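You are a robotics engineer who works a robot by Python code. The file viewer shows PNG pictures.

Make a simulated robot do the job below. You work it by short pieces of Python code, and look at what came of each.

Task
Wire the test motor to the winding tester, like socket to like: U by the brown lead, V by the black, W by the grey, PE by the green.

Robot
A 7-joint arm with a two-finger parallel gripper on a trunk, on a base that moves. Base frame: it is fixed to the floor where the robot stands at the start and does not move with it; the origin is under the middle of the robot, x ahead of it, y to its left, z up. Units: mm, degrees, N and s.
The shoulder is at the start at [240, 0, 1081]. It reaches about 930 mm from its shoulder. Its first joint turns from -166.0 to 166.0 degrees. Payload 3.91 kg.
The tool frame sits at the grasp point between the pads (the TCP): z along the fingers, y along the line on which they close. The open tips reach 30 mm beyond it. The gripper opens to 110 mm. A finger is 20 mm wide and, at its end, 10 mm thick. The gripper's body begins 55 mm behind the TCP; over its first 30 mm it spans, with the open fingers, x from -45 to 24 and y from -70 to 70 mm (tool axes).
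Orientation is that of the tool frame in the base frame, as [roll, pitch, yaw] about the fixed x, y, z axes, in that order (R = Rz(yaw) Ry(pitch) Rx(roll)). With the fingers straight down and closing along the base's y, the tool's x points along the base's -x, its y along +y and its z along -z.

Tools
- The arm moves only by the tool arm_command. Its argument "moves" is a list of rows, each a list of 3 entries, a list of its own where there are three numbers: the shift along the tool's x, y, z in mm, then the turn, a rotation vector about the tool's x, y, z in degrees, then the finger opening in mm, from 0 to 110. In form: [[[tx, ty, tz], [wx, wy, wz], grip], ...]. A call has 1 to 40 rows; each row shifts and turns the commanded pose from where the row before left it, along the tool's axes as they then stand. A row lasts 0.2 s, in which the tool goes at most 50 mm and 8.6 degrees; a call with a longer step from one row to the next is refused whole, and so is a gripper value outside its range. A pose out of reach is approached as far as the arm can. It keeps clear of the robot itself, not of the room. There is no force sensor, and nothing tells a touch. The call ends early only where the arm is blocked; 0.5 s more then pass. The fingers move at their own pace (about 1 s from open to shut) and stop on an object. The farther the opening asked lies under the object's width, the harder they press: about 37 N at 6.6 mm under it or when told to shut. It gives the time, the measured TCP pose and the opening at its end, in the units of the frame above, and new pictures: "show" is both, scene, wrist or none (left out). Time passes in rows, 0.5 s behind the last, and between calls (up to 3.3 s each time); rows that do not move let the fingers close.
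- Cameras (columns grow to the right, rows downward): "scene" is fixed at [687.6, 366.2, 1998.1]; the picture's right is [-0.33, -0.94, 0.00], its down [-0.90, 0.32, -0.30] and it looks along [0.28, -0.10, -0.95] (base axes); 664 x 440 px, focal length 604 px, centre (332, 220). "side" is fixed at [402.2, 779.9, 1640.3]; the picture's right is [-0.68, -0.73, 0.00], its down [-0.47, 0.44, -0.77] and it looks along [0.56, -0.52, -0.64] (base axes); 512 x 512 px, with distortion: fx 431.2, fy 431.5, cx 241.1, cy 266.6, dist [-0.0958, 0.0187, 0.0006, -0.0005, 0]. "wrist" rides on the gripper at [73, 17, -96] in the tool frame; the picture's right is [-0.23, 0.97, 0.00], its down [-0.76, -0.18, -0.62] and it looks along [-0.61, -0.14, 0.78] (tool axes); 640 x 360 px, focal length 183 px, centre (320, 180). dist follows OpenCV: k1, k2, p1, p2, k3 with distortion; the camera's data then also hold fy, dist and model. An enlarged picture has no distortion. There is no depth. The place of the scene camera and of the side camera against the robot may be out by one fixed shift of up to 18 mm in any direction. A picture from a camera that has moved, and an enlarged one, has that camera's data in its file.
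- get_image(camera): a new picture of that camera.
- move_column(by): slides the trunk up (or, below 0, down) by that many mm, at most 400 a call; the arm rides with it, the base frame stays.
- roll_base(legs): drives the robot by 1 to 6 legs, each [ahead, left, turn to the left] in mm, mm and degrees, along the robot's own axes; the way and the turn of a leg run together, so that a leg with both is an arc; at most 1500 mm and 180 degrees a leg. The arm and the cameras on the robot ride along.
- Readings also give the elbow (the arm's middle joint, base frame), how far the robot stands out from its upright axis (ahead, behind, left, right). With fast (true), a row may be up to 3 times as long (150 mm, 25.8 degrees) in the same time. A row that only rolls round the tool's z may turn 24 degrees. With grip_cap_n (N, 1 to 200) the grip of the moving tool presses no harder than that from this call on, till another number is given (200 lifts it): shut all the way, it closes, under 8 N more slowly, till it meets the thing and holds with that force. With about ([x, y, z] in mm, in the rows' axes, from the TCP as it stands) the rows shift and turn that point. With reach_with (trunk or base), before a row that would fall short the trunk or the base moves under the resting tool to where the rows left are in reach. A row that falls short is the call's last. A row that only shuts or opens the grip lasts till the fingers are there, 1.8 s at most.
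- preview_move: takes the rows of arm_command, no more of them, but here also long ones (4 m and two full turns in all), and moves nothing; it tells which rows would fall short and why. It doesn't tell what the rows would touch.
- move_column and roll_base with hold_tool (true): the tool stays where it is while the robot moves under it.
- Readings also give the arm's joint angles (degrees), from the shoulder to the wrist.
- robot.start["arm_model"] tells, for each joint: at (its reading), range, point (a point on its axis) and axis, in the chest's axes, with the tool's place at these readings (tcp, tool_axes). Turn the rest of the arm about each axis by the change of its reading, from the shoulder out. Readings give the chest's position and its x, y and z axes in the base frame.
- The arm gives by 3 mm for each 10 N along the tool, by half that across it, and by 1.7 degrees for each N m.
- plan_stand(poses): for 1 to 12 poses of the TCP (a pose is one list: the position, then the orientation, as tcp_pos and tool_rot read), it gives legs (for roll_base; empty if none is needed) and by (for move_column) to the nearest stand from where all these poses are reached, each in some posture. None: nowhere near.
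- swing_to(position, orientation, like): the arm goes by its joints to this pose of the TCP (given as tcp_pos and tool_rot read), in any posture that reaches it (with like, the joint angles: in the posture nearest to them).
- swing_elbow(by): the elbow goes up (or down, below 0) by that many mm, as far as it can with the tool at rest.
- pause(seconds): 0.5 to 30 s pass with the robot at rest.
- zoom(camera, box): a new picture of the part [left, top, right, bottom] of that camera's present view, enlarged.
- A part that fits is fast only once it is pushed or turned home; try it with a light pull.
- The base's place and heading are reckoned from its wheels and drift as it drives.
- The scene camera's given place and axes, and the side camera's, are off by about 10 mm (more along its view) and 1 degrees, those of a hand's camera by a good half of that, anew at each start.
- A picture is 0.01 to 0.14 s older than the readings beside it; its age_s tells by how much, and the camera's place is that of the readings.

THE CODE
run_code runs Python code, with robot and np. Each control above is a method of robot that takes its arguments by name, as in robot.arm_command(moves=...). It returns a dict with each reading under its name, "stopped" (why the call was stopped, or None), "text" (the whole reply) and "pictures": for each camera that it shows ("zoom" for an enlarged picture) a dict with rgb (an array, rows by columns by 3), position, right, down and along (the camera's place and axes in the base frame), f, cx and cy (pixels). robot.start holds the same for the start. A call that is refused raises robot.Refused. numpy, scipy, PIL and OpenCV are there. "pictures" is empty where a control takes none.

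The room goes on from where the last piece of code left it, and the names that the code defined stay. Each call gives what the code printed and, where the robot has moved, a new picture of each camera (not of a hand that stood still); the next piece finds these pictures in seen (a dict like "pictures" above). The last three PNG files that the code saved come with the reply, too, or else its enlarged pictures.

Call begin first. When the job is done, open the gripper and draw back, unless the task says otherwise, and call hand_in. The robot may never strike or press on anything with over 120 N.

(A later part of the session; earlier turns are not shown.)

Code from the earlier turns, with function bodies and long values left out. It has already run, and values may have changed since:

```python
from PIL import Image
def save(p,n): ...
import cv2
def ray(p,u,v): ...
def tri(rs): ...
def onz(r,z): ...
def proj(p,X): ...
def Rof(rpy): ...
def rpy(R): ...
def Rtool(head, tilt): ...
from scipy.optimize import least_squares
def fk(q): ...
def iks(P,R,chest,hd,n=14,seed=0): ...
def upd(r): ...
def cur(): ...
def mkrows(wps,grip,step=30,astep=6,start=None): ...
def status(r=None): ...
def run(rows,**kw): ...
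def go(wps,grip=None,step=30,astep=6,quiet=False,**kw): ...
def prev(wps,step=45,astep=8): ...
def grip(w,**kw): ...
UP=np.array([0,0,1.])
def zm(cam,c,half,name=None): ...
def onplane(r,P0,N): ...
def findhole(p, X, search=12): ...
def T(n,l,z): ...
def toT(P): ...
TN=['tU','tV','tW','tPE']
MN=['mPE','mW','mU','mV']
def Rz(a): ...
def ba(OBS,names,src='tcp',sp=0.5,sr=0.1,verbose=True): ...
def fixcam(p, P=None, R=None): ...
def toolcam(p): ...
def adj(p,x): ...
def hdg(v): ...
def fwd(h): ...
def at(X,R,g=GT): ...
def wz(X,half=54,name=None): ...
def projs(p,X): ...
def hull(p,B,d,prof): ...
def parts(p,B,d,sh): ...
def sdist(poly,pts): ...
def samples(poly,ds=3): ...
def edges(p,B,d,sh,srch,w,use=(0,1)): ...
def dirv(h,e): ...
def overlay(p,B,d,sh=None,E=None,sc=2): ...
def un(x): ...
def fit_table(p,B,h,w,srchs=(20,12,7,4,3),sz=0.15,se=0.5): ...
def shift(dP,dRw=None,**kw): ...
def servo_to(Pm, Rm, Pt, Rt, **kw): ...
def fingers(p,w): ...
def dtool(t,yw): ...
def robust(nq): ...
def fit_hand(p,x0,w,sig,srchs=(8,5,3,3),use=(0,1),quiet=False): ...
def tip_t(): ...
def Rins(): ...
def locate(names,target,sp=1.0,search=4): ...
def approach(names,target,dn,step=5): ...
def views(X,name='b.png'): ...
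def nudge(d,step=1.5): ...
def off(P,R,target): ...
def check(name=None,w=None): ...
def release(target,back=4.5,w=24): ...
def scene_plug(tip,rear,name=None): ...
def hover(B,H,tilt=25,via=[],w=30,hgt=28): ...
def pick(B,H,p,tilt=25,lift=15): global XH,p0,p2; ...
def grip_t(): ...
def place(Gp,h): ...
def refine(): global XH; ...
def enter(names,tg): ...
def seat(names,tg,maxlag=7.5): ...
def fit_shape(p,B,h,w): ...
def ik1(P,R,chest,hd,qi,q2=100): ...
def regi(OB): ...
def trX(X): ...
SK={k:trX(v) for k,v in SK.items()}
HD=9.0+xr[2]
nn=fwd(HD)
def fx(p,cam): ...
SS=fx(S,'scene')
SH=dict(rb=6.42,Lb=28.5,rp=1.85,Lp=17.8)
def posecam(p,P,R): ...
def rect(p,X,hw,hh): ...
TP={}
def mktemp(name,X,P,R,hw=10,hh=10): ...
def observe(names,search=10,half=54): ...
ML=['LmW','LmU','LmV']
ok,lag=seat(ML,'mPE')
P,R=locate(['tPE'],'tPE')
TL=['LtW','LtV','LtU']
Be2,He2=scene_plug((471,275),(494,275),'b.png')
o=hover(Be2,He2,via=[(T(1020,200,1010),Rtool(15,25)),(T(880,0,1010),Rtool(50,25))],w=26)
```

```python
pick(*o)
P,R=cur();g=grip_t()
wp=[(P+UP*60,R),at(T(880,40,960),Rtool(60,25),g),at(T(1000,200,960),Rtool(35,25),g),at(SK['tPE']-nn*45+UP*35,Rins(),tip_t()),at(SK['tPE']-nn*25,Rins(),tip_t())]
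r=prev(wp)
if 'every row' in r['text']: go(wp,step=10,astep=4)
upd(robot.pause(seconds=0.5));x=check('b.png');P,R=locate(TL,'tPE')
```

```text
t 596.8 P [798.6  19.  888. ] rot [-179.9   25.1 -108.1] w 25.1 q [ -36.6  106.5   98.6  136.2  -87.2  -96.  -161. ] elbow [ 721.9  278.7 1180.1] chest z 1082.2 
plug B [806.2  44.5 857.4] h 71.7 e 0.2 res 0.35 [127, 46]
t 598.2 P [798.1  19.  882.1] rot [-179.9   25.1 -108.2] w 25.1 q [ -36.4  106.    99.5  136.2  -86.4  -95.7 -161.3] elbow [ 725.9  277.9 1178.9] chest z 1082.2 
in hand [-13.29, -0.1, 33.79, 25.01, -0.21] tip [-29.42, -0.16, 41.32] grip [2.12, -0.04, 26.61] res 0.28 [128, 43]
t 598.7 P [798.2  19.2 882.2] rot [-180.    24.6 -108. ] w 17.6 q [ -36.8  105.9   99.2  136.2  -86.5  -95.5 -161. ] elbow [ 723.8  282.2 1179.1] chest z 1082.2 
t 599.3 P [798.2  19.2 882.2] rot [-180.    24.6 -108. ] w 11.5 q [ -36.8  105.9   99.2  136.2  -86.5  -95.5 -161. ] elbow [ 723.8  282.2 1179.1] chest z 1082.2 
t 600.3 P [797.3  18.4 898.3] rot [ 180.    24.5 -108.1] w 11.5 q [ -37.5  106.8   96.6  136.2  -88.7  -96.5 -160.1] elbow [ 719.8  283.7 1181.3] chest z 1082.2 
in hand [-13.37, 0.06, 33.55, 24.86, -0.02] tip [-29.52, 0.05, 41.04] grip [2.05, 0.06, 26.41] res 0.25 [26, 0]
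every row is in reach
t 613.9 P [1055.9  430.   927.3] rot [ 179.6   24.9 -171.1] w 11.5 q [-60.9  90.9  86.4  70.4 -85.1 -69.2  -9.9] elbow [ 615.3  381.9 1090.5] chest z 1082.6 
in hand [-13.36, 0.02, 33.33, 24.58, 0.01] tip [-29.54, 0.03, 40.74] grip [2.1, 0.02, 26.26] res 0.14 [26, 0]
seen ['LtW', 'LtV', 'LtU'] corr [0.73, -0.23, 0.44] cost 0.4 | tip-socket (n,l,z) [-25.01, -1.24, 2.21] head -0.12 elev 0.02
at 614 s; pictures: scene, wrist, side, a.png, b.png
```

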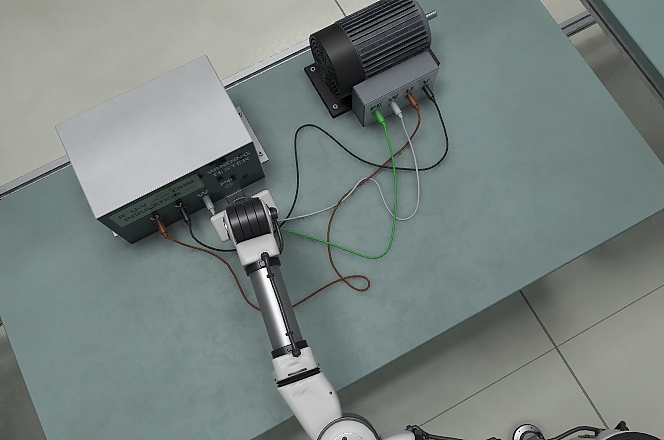

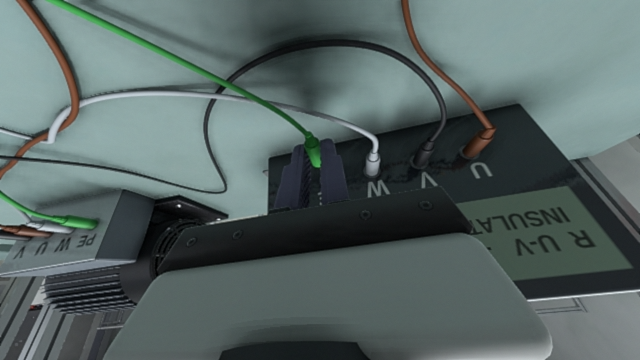

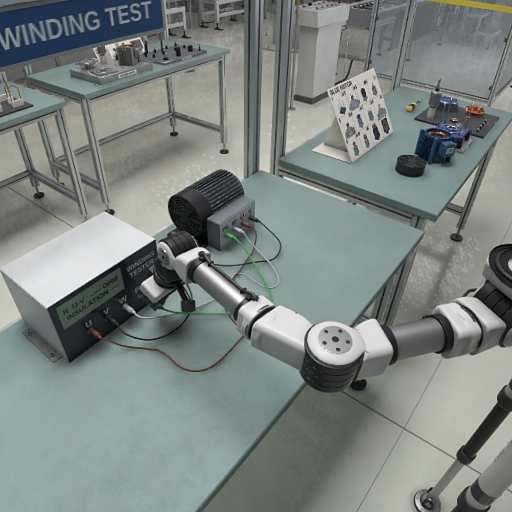

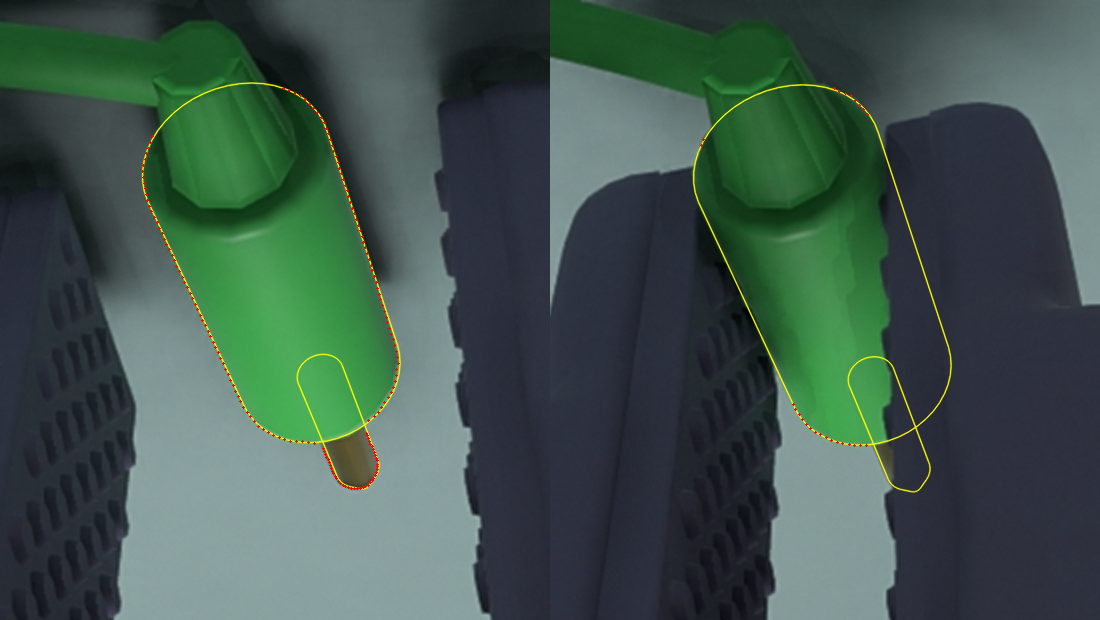

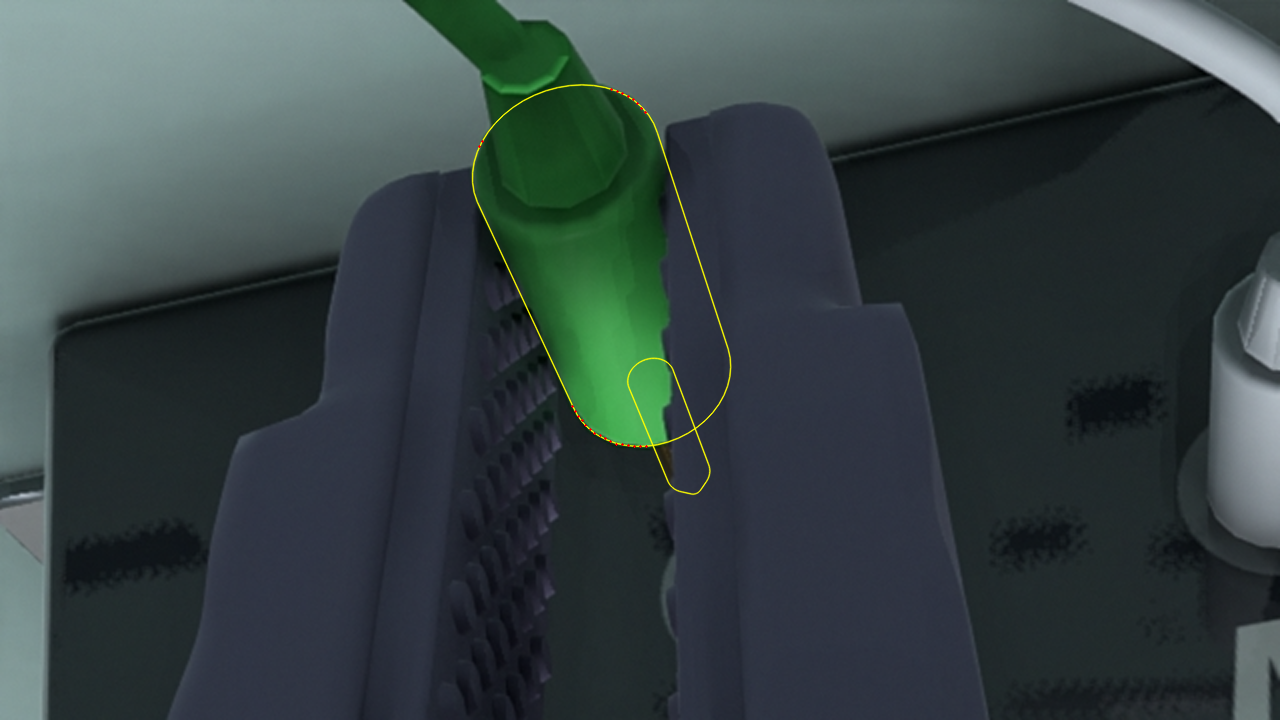

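```python
refine();print(enter(TL,'tPE'))
```

```text
in hand [-13.38, 0.03, 33.44, 24.83, -0.01] tip [-29.54, 0.03, 40.91] grip [2.05, 0.03, 26.3] res 0.33 [26, 0]
seen ['LtW', 'LtV', 'LtU'] corr [0.73, -0.23, 0.44] cost 0.4 | tip-socket (n,l,z) [-25.05, -1.26, 2.32] head -0.11 elev 0.06
t 615.5 P [1062.   431.7  926.1] rot [-180.    24.6 -170.9] w 11.5 q [-59.7  90.5  86.2  68.1 -85.5 -69.4  -8.7] elbow [ 619.4  380.8 1088. ] chest z 1082.6 
seen ['LtW', 'LtV', 'LtU'] corr [0.71, -0.03, -0.64] cost 1.7 | tip-socket (n,l,z) [-19.18, -0.34, -0.32] head -0.11 elev -0.25
t 617.3 P [1075.4  434.7  927.3] rot [ 179.9   25.2 -171.1] w 11.5 q [-57.6  90.3  85.7  64.8 -85.2 -68.9  -7.4] elbow [ 632.3  371.1 1087.6] chest z 1082.6 
seen ['LtW', 'LtV', 'LtU'] corr [-0.7, -0.29, -0.6] cost 0.6 | tip-socket (n,l,z) [-6.52, 0.14, 0.68] head -0.22 elev 0.36
t 618.9 P [1079.5  435.1  925.5] rot [ 179.9   25.2 -171.1] w 11.5 q [-56.5  90.2  85.6  63.  -85.2 -69.   -6.7] elbow [ 640.   367.7 1087.3] chest z 1082.6 
seen ['LtW', 'LtV', 'LtU'] corr [0.68, -0.13, 0.16] cost 0.3 | tip-socket (n,l,z) [-0.95, 0.18, 0.38] head -0.14 elev 0.36
t 620.5 P [1085.8  435.5  925.7] rot [ 180.    25.2 -171.1] w 11.5 q [-55.3  92.5  87.8  60.8 -88.7 -68.1  -5.7] elbow [ 645.2  363.4 1090.3] chest z 1074.1 
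seen ['LtW', 'LtV', 'LtU'] corr [0.17, 0.15, -0.09] cost 0.1 | tip-socket (n,l,z) [4.81, 0.01, -0.04] head -0.24 elev 0.34
in hand [-13.12, 0.07, 33.02, 24.18, 0.04] tip [-29.36, 0.09, 40.31] grip [2.39, 0.06, 26.05] res 0.21 [26, 1]
True
at 621 s; pictures: scene, wrist, side, a.png, b.png
```

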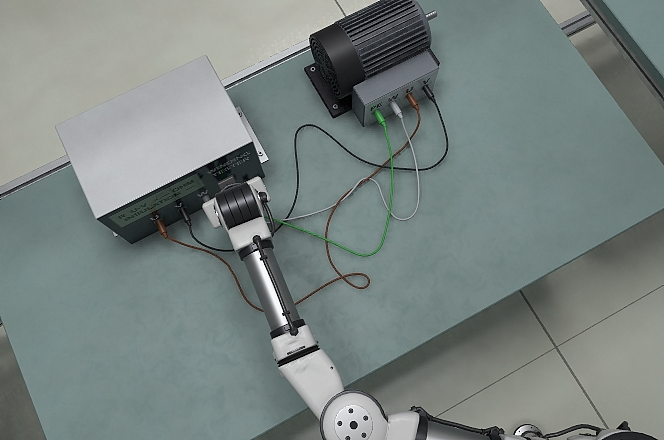

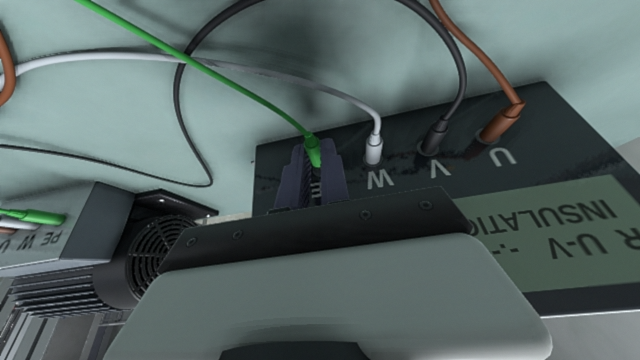

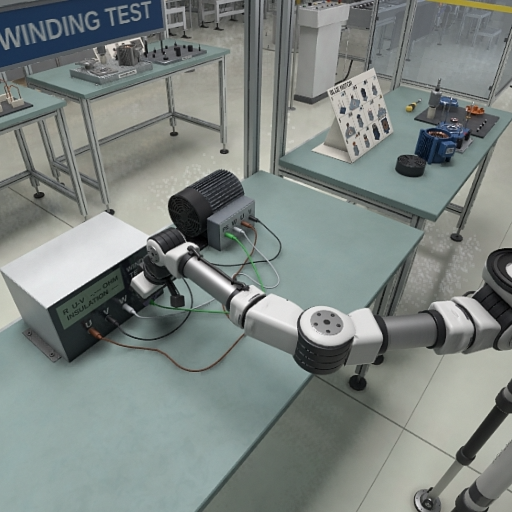

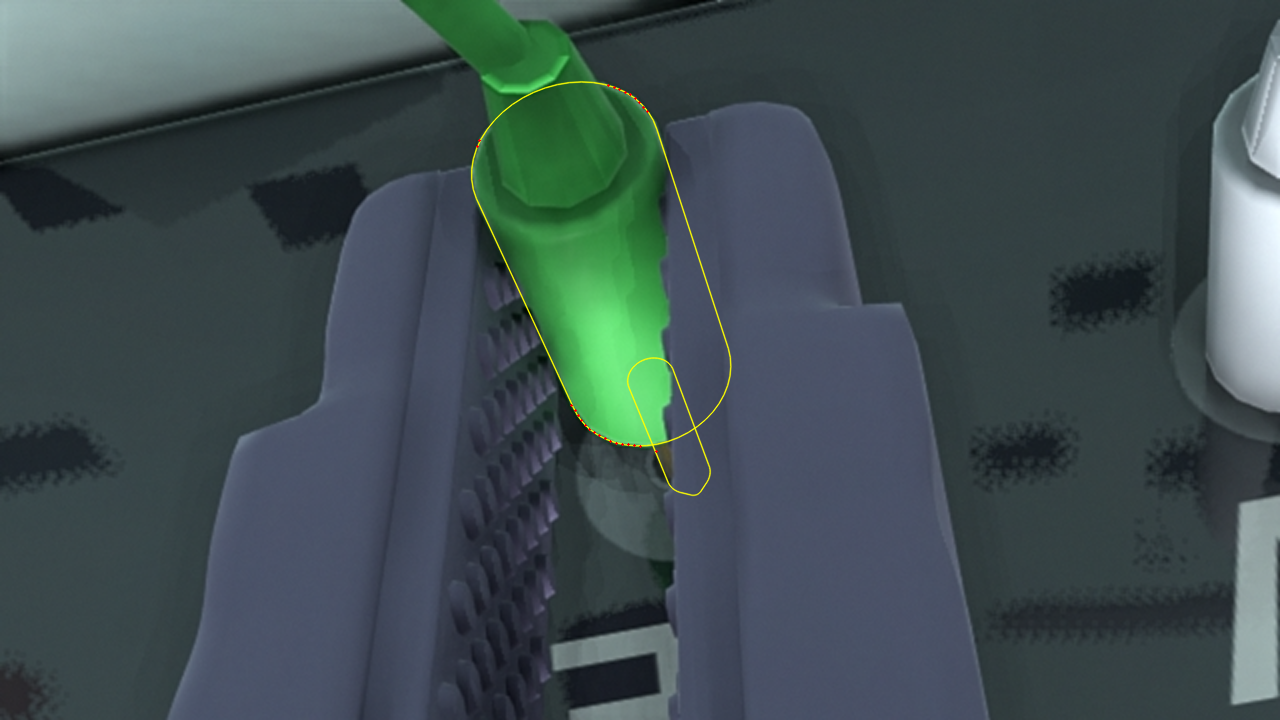

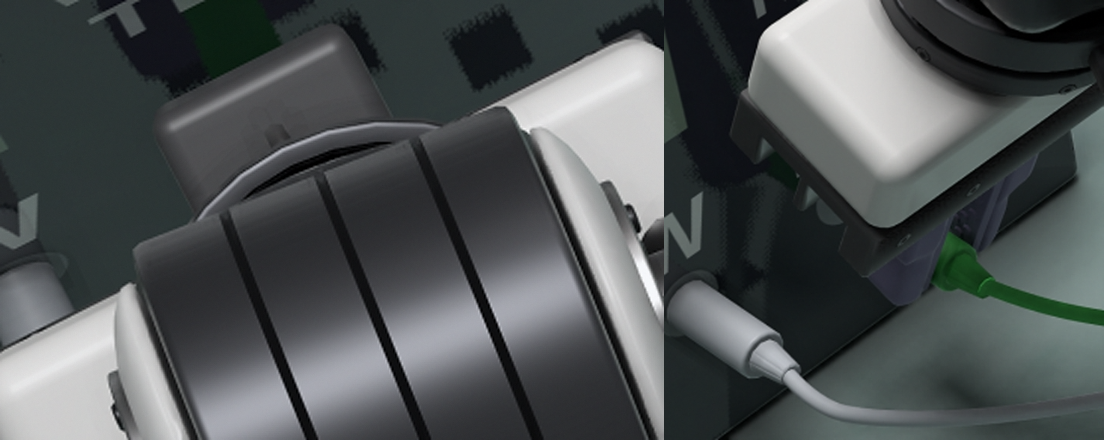

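```python
ok,lag=seat(TL,'tPE');print(ok,lag)
if ok:
    release('tPE',back=lag-1,w=21)
    go([(T(1040,260,1030),Rtool(9,25)),(T(760,330,1090),Rtool(20,12))],grip=100);upd(robot.pause(seconds=3))
    za=fx(zm('scene',proj(SS,(SK['tV']+SK['tW'])/2-nn*15),56),'scene');zb=fx(zm('scene',proj(SS,(SK['mU']+SK['mW'])/2-nn*15),56),'scene')
    ims=[]
    for p,ns in((za,TN),(zb,MN)):
        im=cv2.resize(np.asarray(p['rgb']).astype(np.uint8),None,fx=2,fy=2,interpolation=cv2.INTER_CUBIC)
        for n in ns:
            x=np.array([0.])
            for srch in (5,3,2):
                E=edges(p,SK[n]+nn*x[0],nn,SH,srch,None,(0,))
                x=least_squares(lambda x:sdist(parts(p,SK[n]+nn*x[0],nn,SH)[0],E[0])[0],x,loss='soft_l1').x
            print(n,'barrel front past the face by %.1f'%x[0])
        ims.append(im)
    Image.fromarray(ims[0]).save('b.png');Image.fromarray(ims[1]).save('c.png')
```

```text
seen ['LtW', 'LtV', 'LtU'] corr [0.17, 0.15, -0.09] cost 0.1 | tip-socket (n,l,z) [4.81, 0.01, -0.04] head -0.24 elev 0.34
t 622.1 P [1090.5  435.9  926.3] rot [-179.9   24.8 -170.8] w 11.5 q [-54.2  92.4  87.6  59.  -88.8 -68.5  -5.1] elbow [ 651.7  361.5 1090.8] chest z 1074.1 
seen ['LtW', 'LtV', 'LtU'] corr [-0.55, 0.48, -0.52] cost 0.5 | tip-socket (n,l,z) [8.84, -0.08, -0.31] head -0.03 elev 0.01
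      cmd 9.8 depth 8.8 lag 1.0
t 623.4 P [1093.3  436.9  926.2] rot [-179.8   24.7 -170.8] w 11.5 q [-53.3  92.4  87.4  57.5 -88.9 -68.7  -4.5] elbow [ 654.   357.4 1088.5] chest z 1074.1 
seen ['LtW', 'LtV', 'LtU'] corr [0.12, -0.05, -0.38] cost 0.1 | tip-socket (n,l,z) [12.39, -0.14, -0.21] head -0.01 elev -0.03
      cmd 13.8 depth 12.4 lag 1.4
t 624.7 P [1095.6  438.6  926.3] rot [-179.8   24.6 -170.8] w 11.5 q [-52.7  92.3  87.3  56.5 -89.  -69.   -4. ] elbow [ 660.3  352.4 1088.6] chest z 1074.2 
seen ['LtW', 'LtV', 'LtU'] corr [-0.4, -0.88, -0.67] cost 0.9 | tip-socket (n,l,z) [13.83, -0.11, -0.26] head -0.05 elev -0.24
      cmd 16.8 depth 13.8 lag 3.0
t 625.8 P [1097.3  437.6  926.1] rot [-179.8   24.3 -170.9] w 11.5 q [-52.2  92.3  87.3  55.6 -89.1 -69.3  -3.6] elbow [ 659.   350.8 1091.7] chest z 1071.9 
seen ['LtW', 'LtV', 'LtU'] corr [-0.73, 0.06, -0.01] cost 0.4 | tip-socket (n,l,z) [14.98, -0.15, -0.17] head -0.13 elev -0.49
      cmd 19.3 depth 15.0 lag 4.3
t 627.1 P [1099.7  437.9  926.6] rot [-179.9   24.5 -170.8] w 11.5 q [-51.7  92.3  87.2  54.9 -89.  -69.2  -3.4] elbow [ 664.   352.3 1090. ] chest z 1071.9 
seen ['LtW', 'LtV', 'LtU'] corr [-0.3, -0.09, -0.83] cost 0.7 | tip-socket (n,l,z) [17.92, -0.13, -0.2] head -0.03 elev -0.36
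      cmd 21.3 depth 17.9 lag 3.4
t 628.3 P [1100.7  437.   926.6] rot [-179.7   24.4 -170.8] w 11.5 q [-51.3  92.2  87.1  54.  -89.2 -69.4  -2.8] elbow [ 665.2  351.  1087.3] chest z 1071.9 
seen ['LtW', 'LtV', 'LtU'] corr [-0.12, 0.15, -0.44] cost 0.2 | tip-socket (n,l,z) [19.16, -0.09, -0.16] head -0.10 elev -0.44
      cmd 23.3 depth 19.2 lag 4.2
t 629.3 P [1100.9  437.   926.8] rot [-179.8   24.1 -170.7] w 11.5 q [-50.9  92.3  87.1  53.5 -89.2 -69.7  -2.7] elbow [ 666.5  348.2 1088.8] chest z 1071.9 
seen ['LtW', 'LtV', 'LtU'] corr [-0.02, 1.19, -0.7] cost 1.1 | tip-socket (n,l,z) [19.33, -0.0, -0.42] head 0.04 elev -0.75
      cmd 25.3 depth 19.3 lag 6.0
in hand [-13.07, 0.03, 33.1, 24.15, -0.08] tip [-29.31, 0.0, 40.38] grip [2.44, 0.05, 26.15] res 0.18 [27, 0]
t 631.2 P [1100.3  436.7  926.2] rot [-179.9   25.3 -170.7] w 11.5 q [-52.4  92.   86.9  56.  -88.4 -68.3  -3.9] elbow [ 661.   354.6 1087.6] chest z 1073.4 
seen ['LtW', 'LtV', 'LtU'] corr [0.02, 0.26, -0.63] cost 0.3 | tip-socket (n,l,z) [19.05, -0.13, 0.19] head 0.03 elev 0.52
t 633.2 P [1100.9  437.   926.8] rot [-179.8   24.3 -170.8] w 11.5 q [-51.   92.   86.7  53.6 -88.8 -69.8  -2.7] elbow [ 669.1  349.7 1085.8] chest z 1074.4 
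seen ['LtW', 'LtV', 'LtU'] corr [-0.35, 0.56, -0.32] cost 1.0 | tip-socket (n,l,z) [19.17, -0.08, -0.28] head -0.07 elev -0.56
home 19.3, under pull 19.1, pressed again 19.2
in hand [-13.04, 0.01, 33.16, 24.17, -0.09] tip [-29.28, -0.01, 40.45] grip [2.47, 0.04, 26.2] res 0.23 [26, 0]
True 5.988586461290318
t 634.8 P [1100.6  436.8  926.4] rot [-179.9   25.  -170.8] w 11.5 q [-51.8  91.9  86.6  55.1 -88.3 -69.   -3.5] elbow [ 661.4  351.4 1088.2] chest z 1073.2 
t 635.7 P [1102.6  437.6  925. ] rot [-179.9   25.  -170.8] w 21.4 q [-51.6  91.9  86.6  54.6 -88.3 -69.   -3.2] elbow [ 664.1  352.6 1088.2] chest z 1073.1 
t 636.9 P [1084.8  436.8  960.8] rot [-179.9   25.  -170.8] w 21.4 q [-55.   93.3  84.6  60.1 -87.9 -71.5  -5.5] elbow [ 642.8  363.6 1110.1] chest z 1083.9 
t 638.4 P [1085.   436.9  960.4] rot [-179.9   24.8 -170.8] w 59.9 q [-54.9  93.3  84.6  60.  -87.9 -71.5  -5.5] elbow [ 642.6  362.8 1106.7] chest z 1083.9 
barrel front - socket [1.3 0.2 0.1] [9.1 0.1]
t 641.9 P [ 696.2  445.5 1088.5] rot [ 179.7   12.5 -159.9] w 100.2 q [-110.2  103.7   67.3  109.6 -107.7  -93.9  -15.4] elbow [ 313.6  373.  1178.8] chest z 1080.5 
tU barrel front past the face by 0.3
tV barrel front past the face by 0.3
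tW barrel front past the face by 0.3
tPE barrel front past the face by 0.3
mPE barrel front past the face by 0.7
mW barrel front past the face by 0.6
mU barrel front past the face by 0.6
mV barrel front past the face by 0.6
at 645 s; pictures: scene, wrist, side, a.png, b.png, c.png
```

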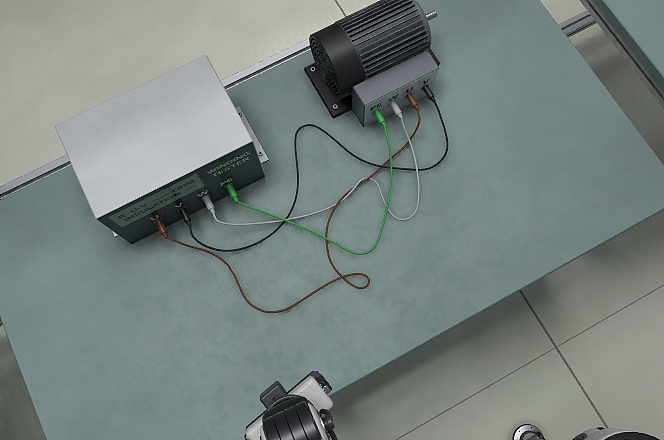

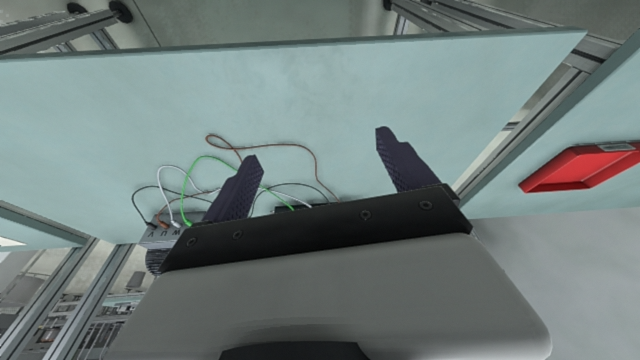

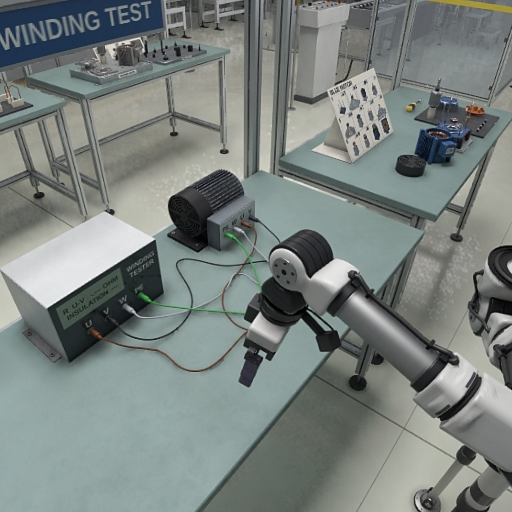

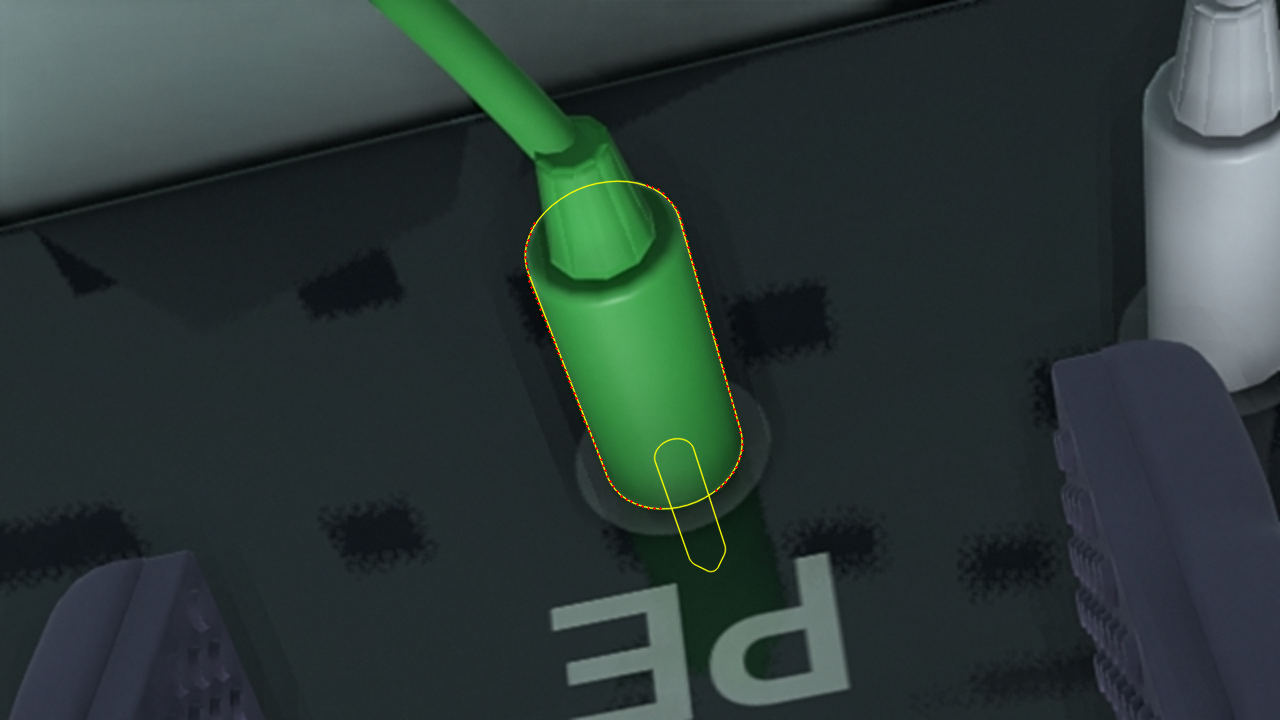

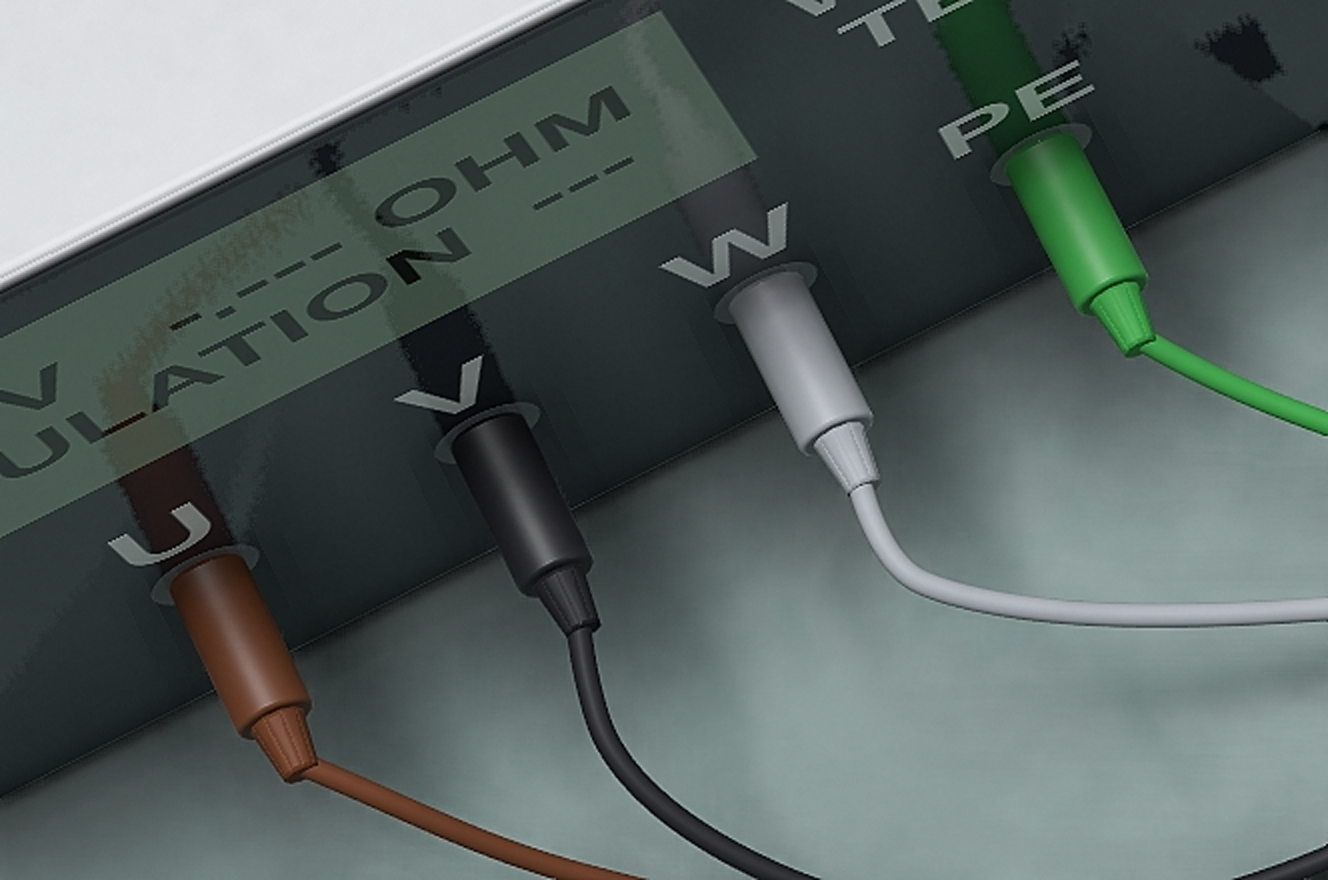

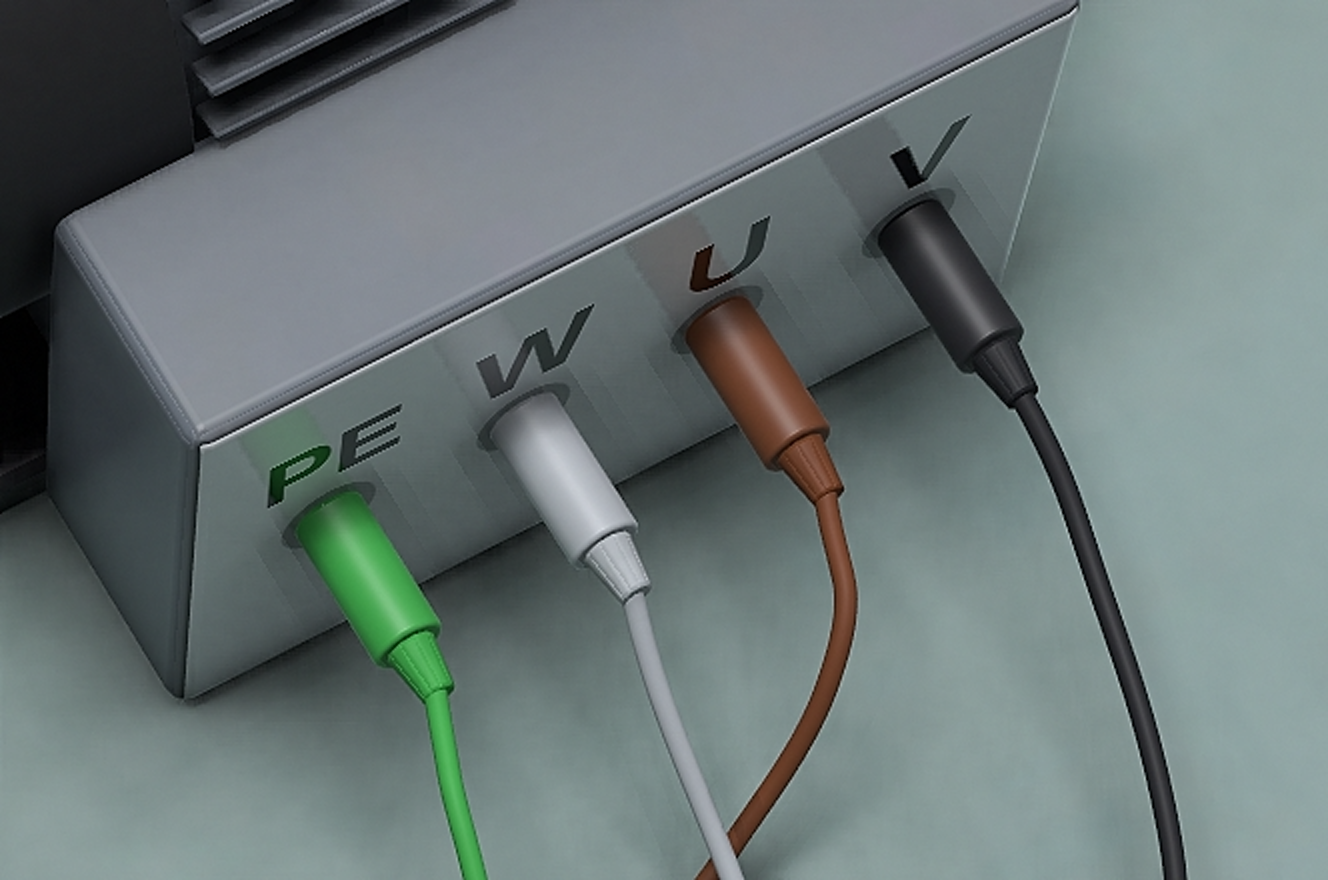

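Request:
hand_in()

```text
Handed in.
```

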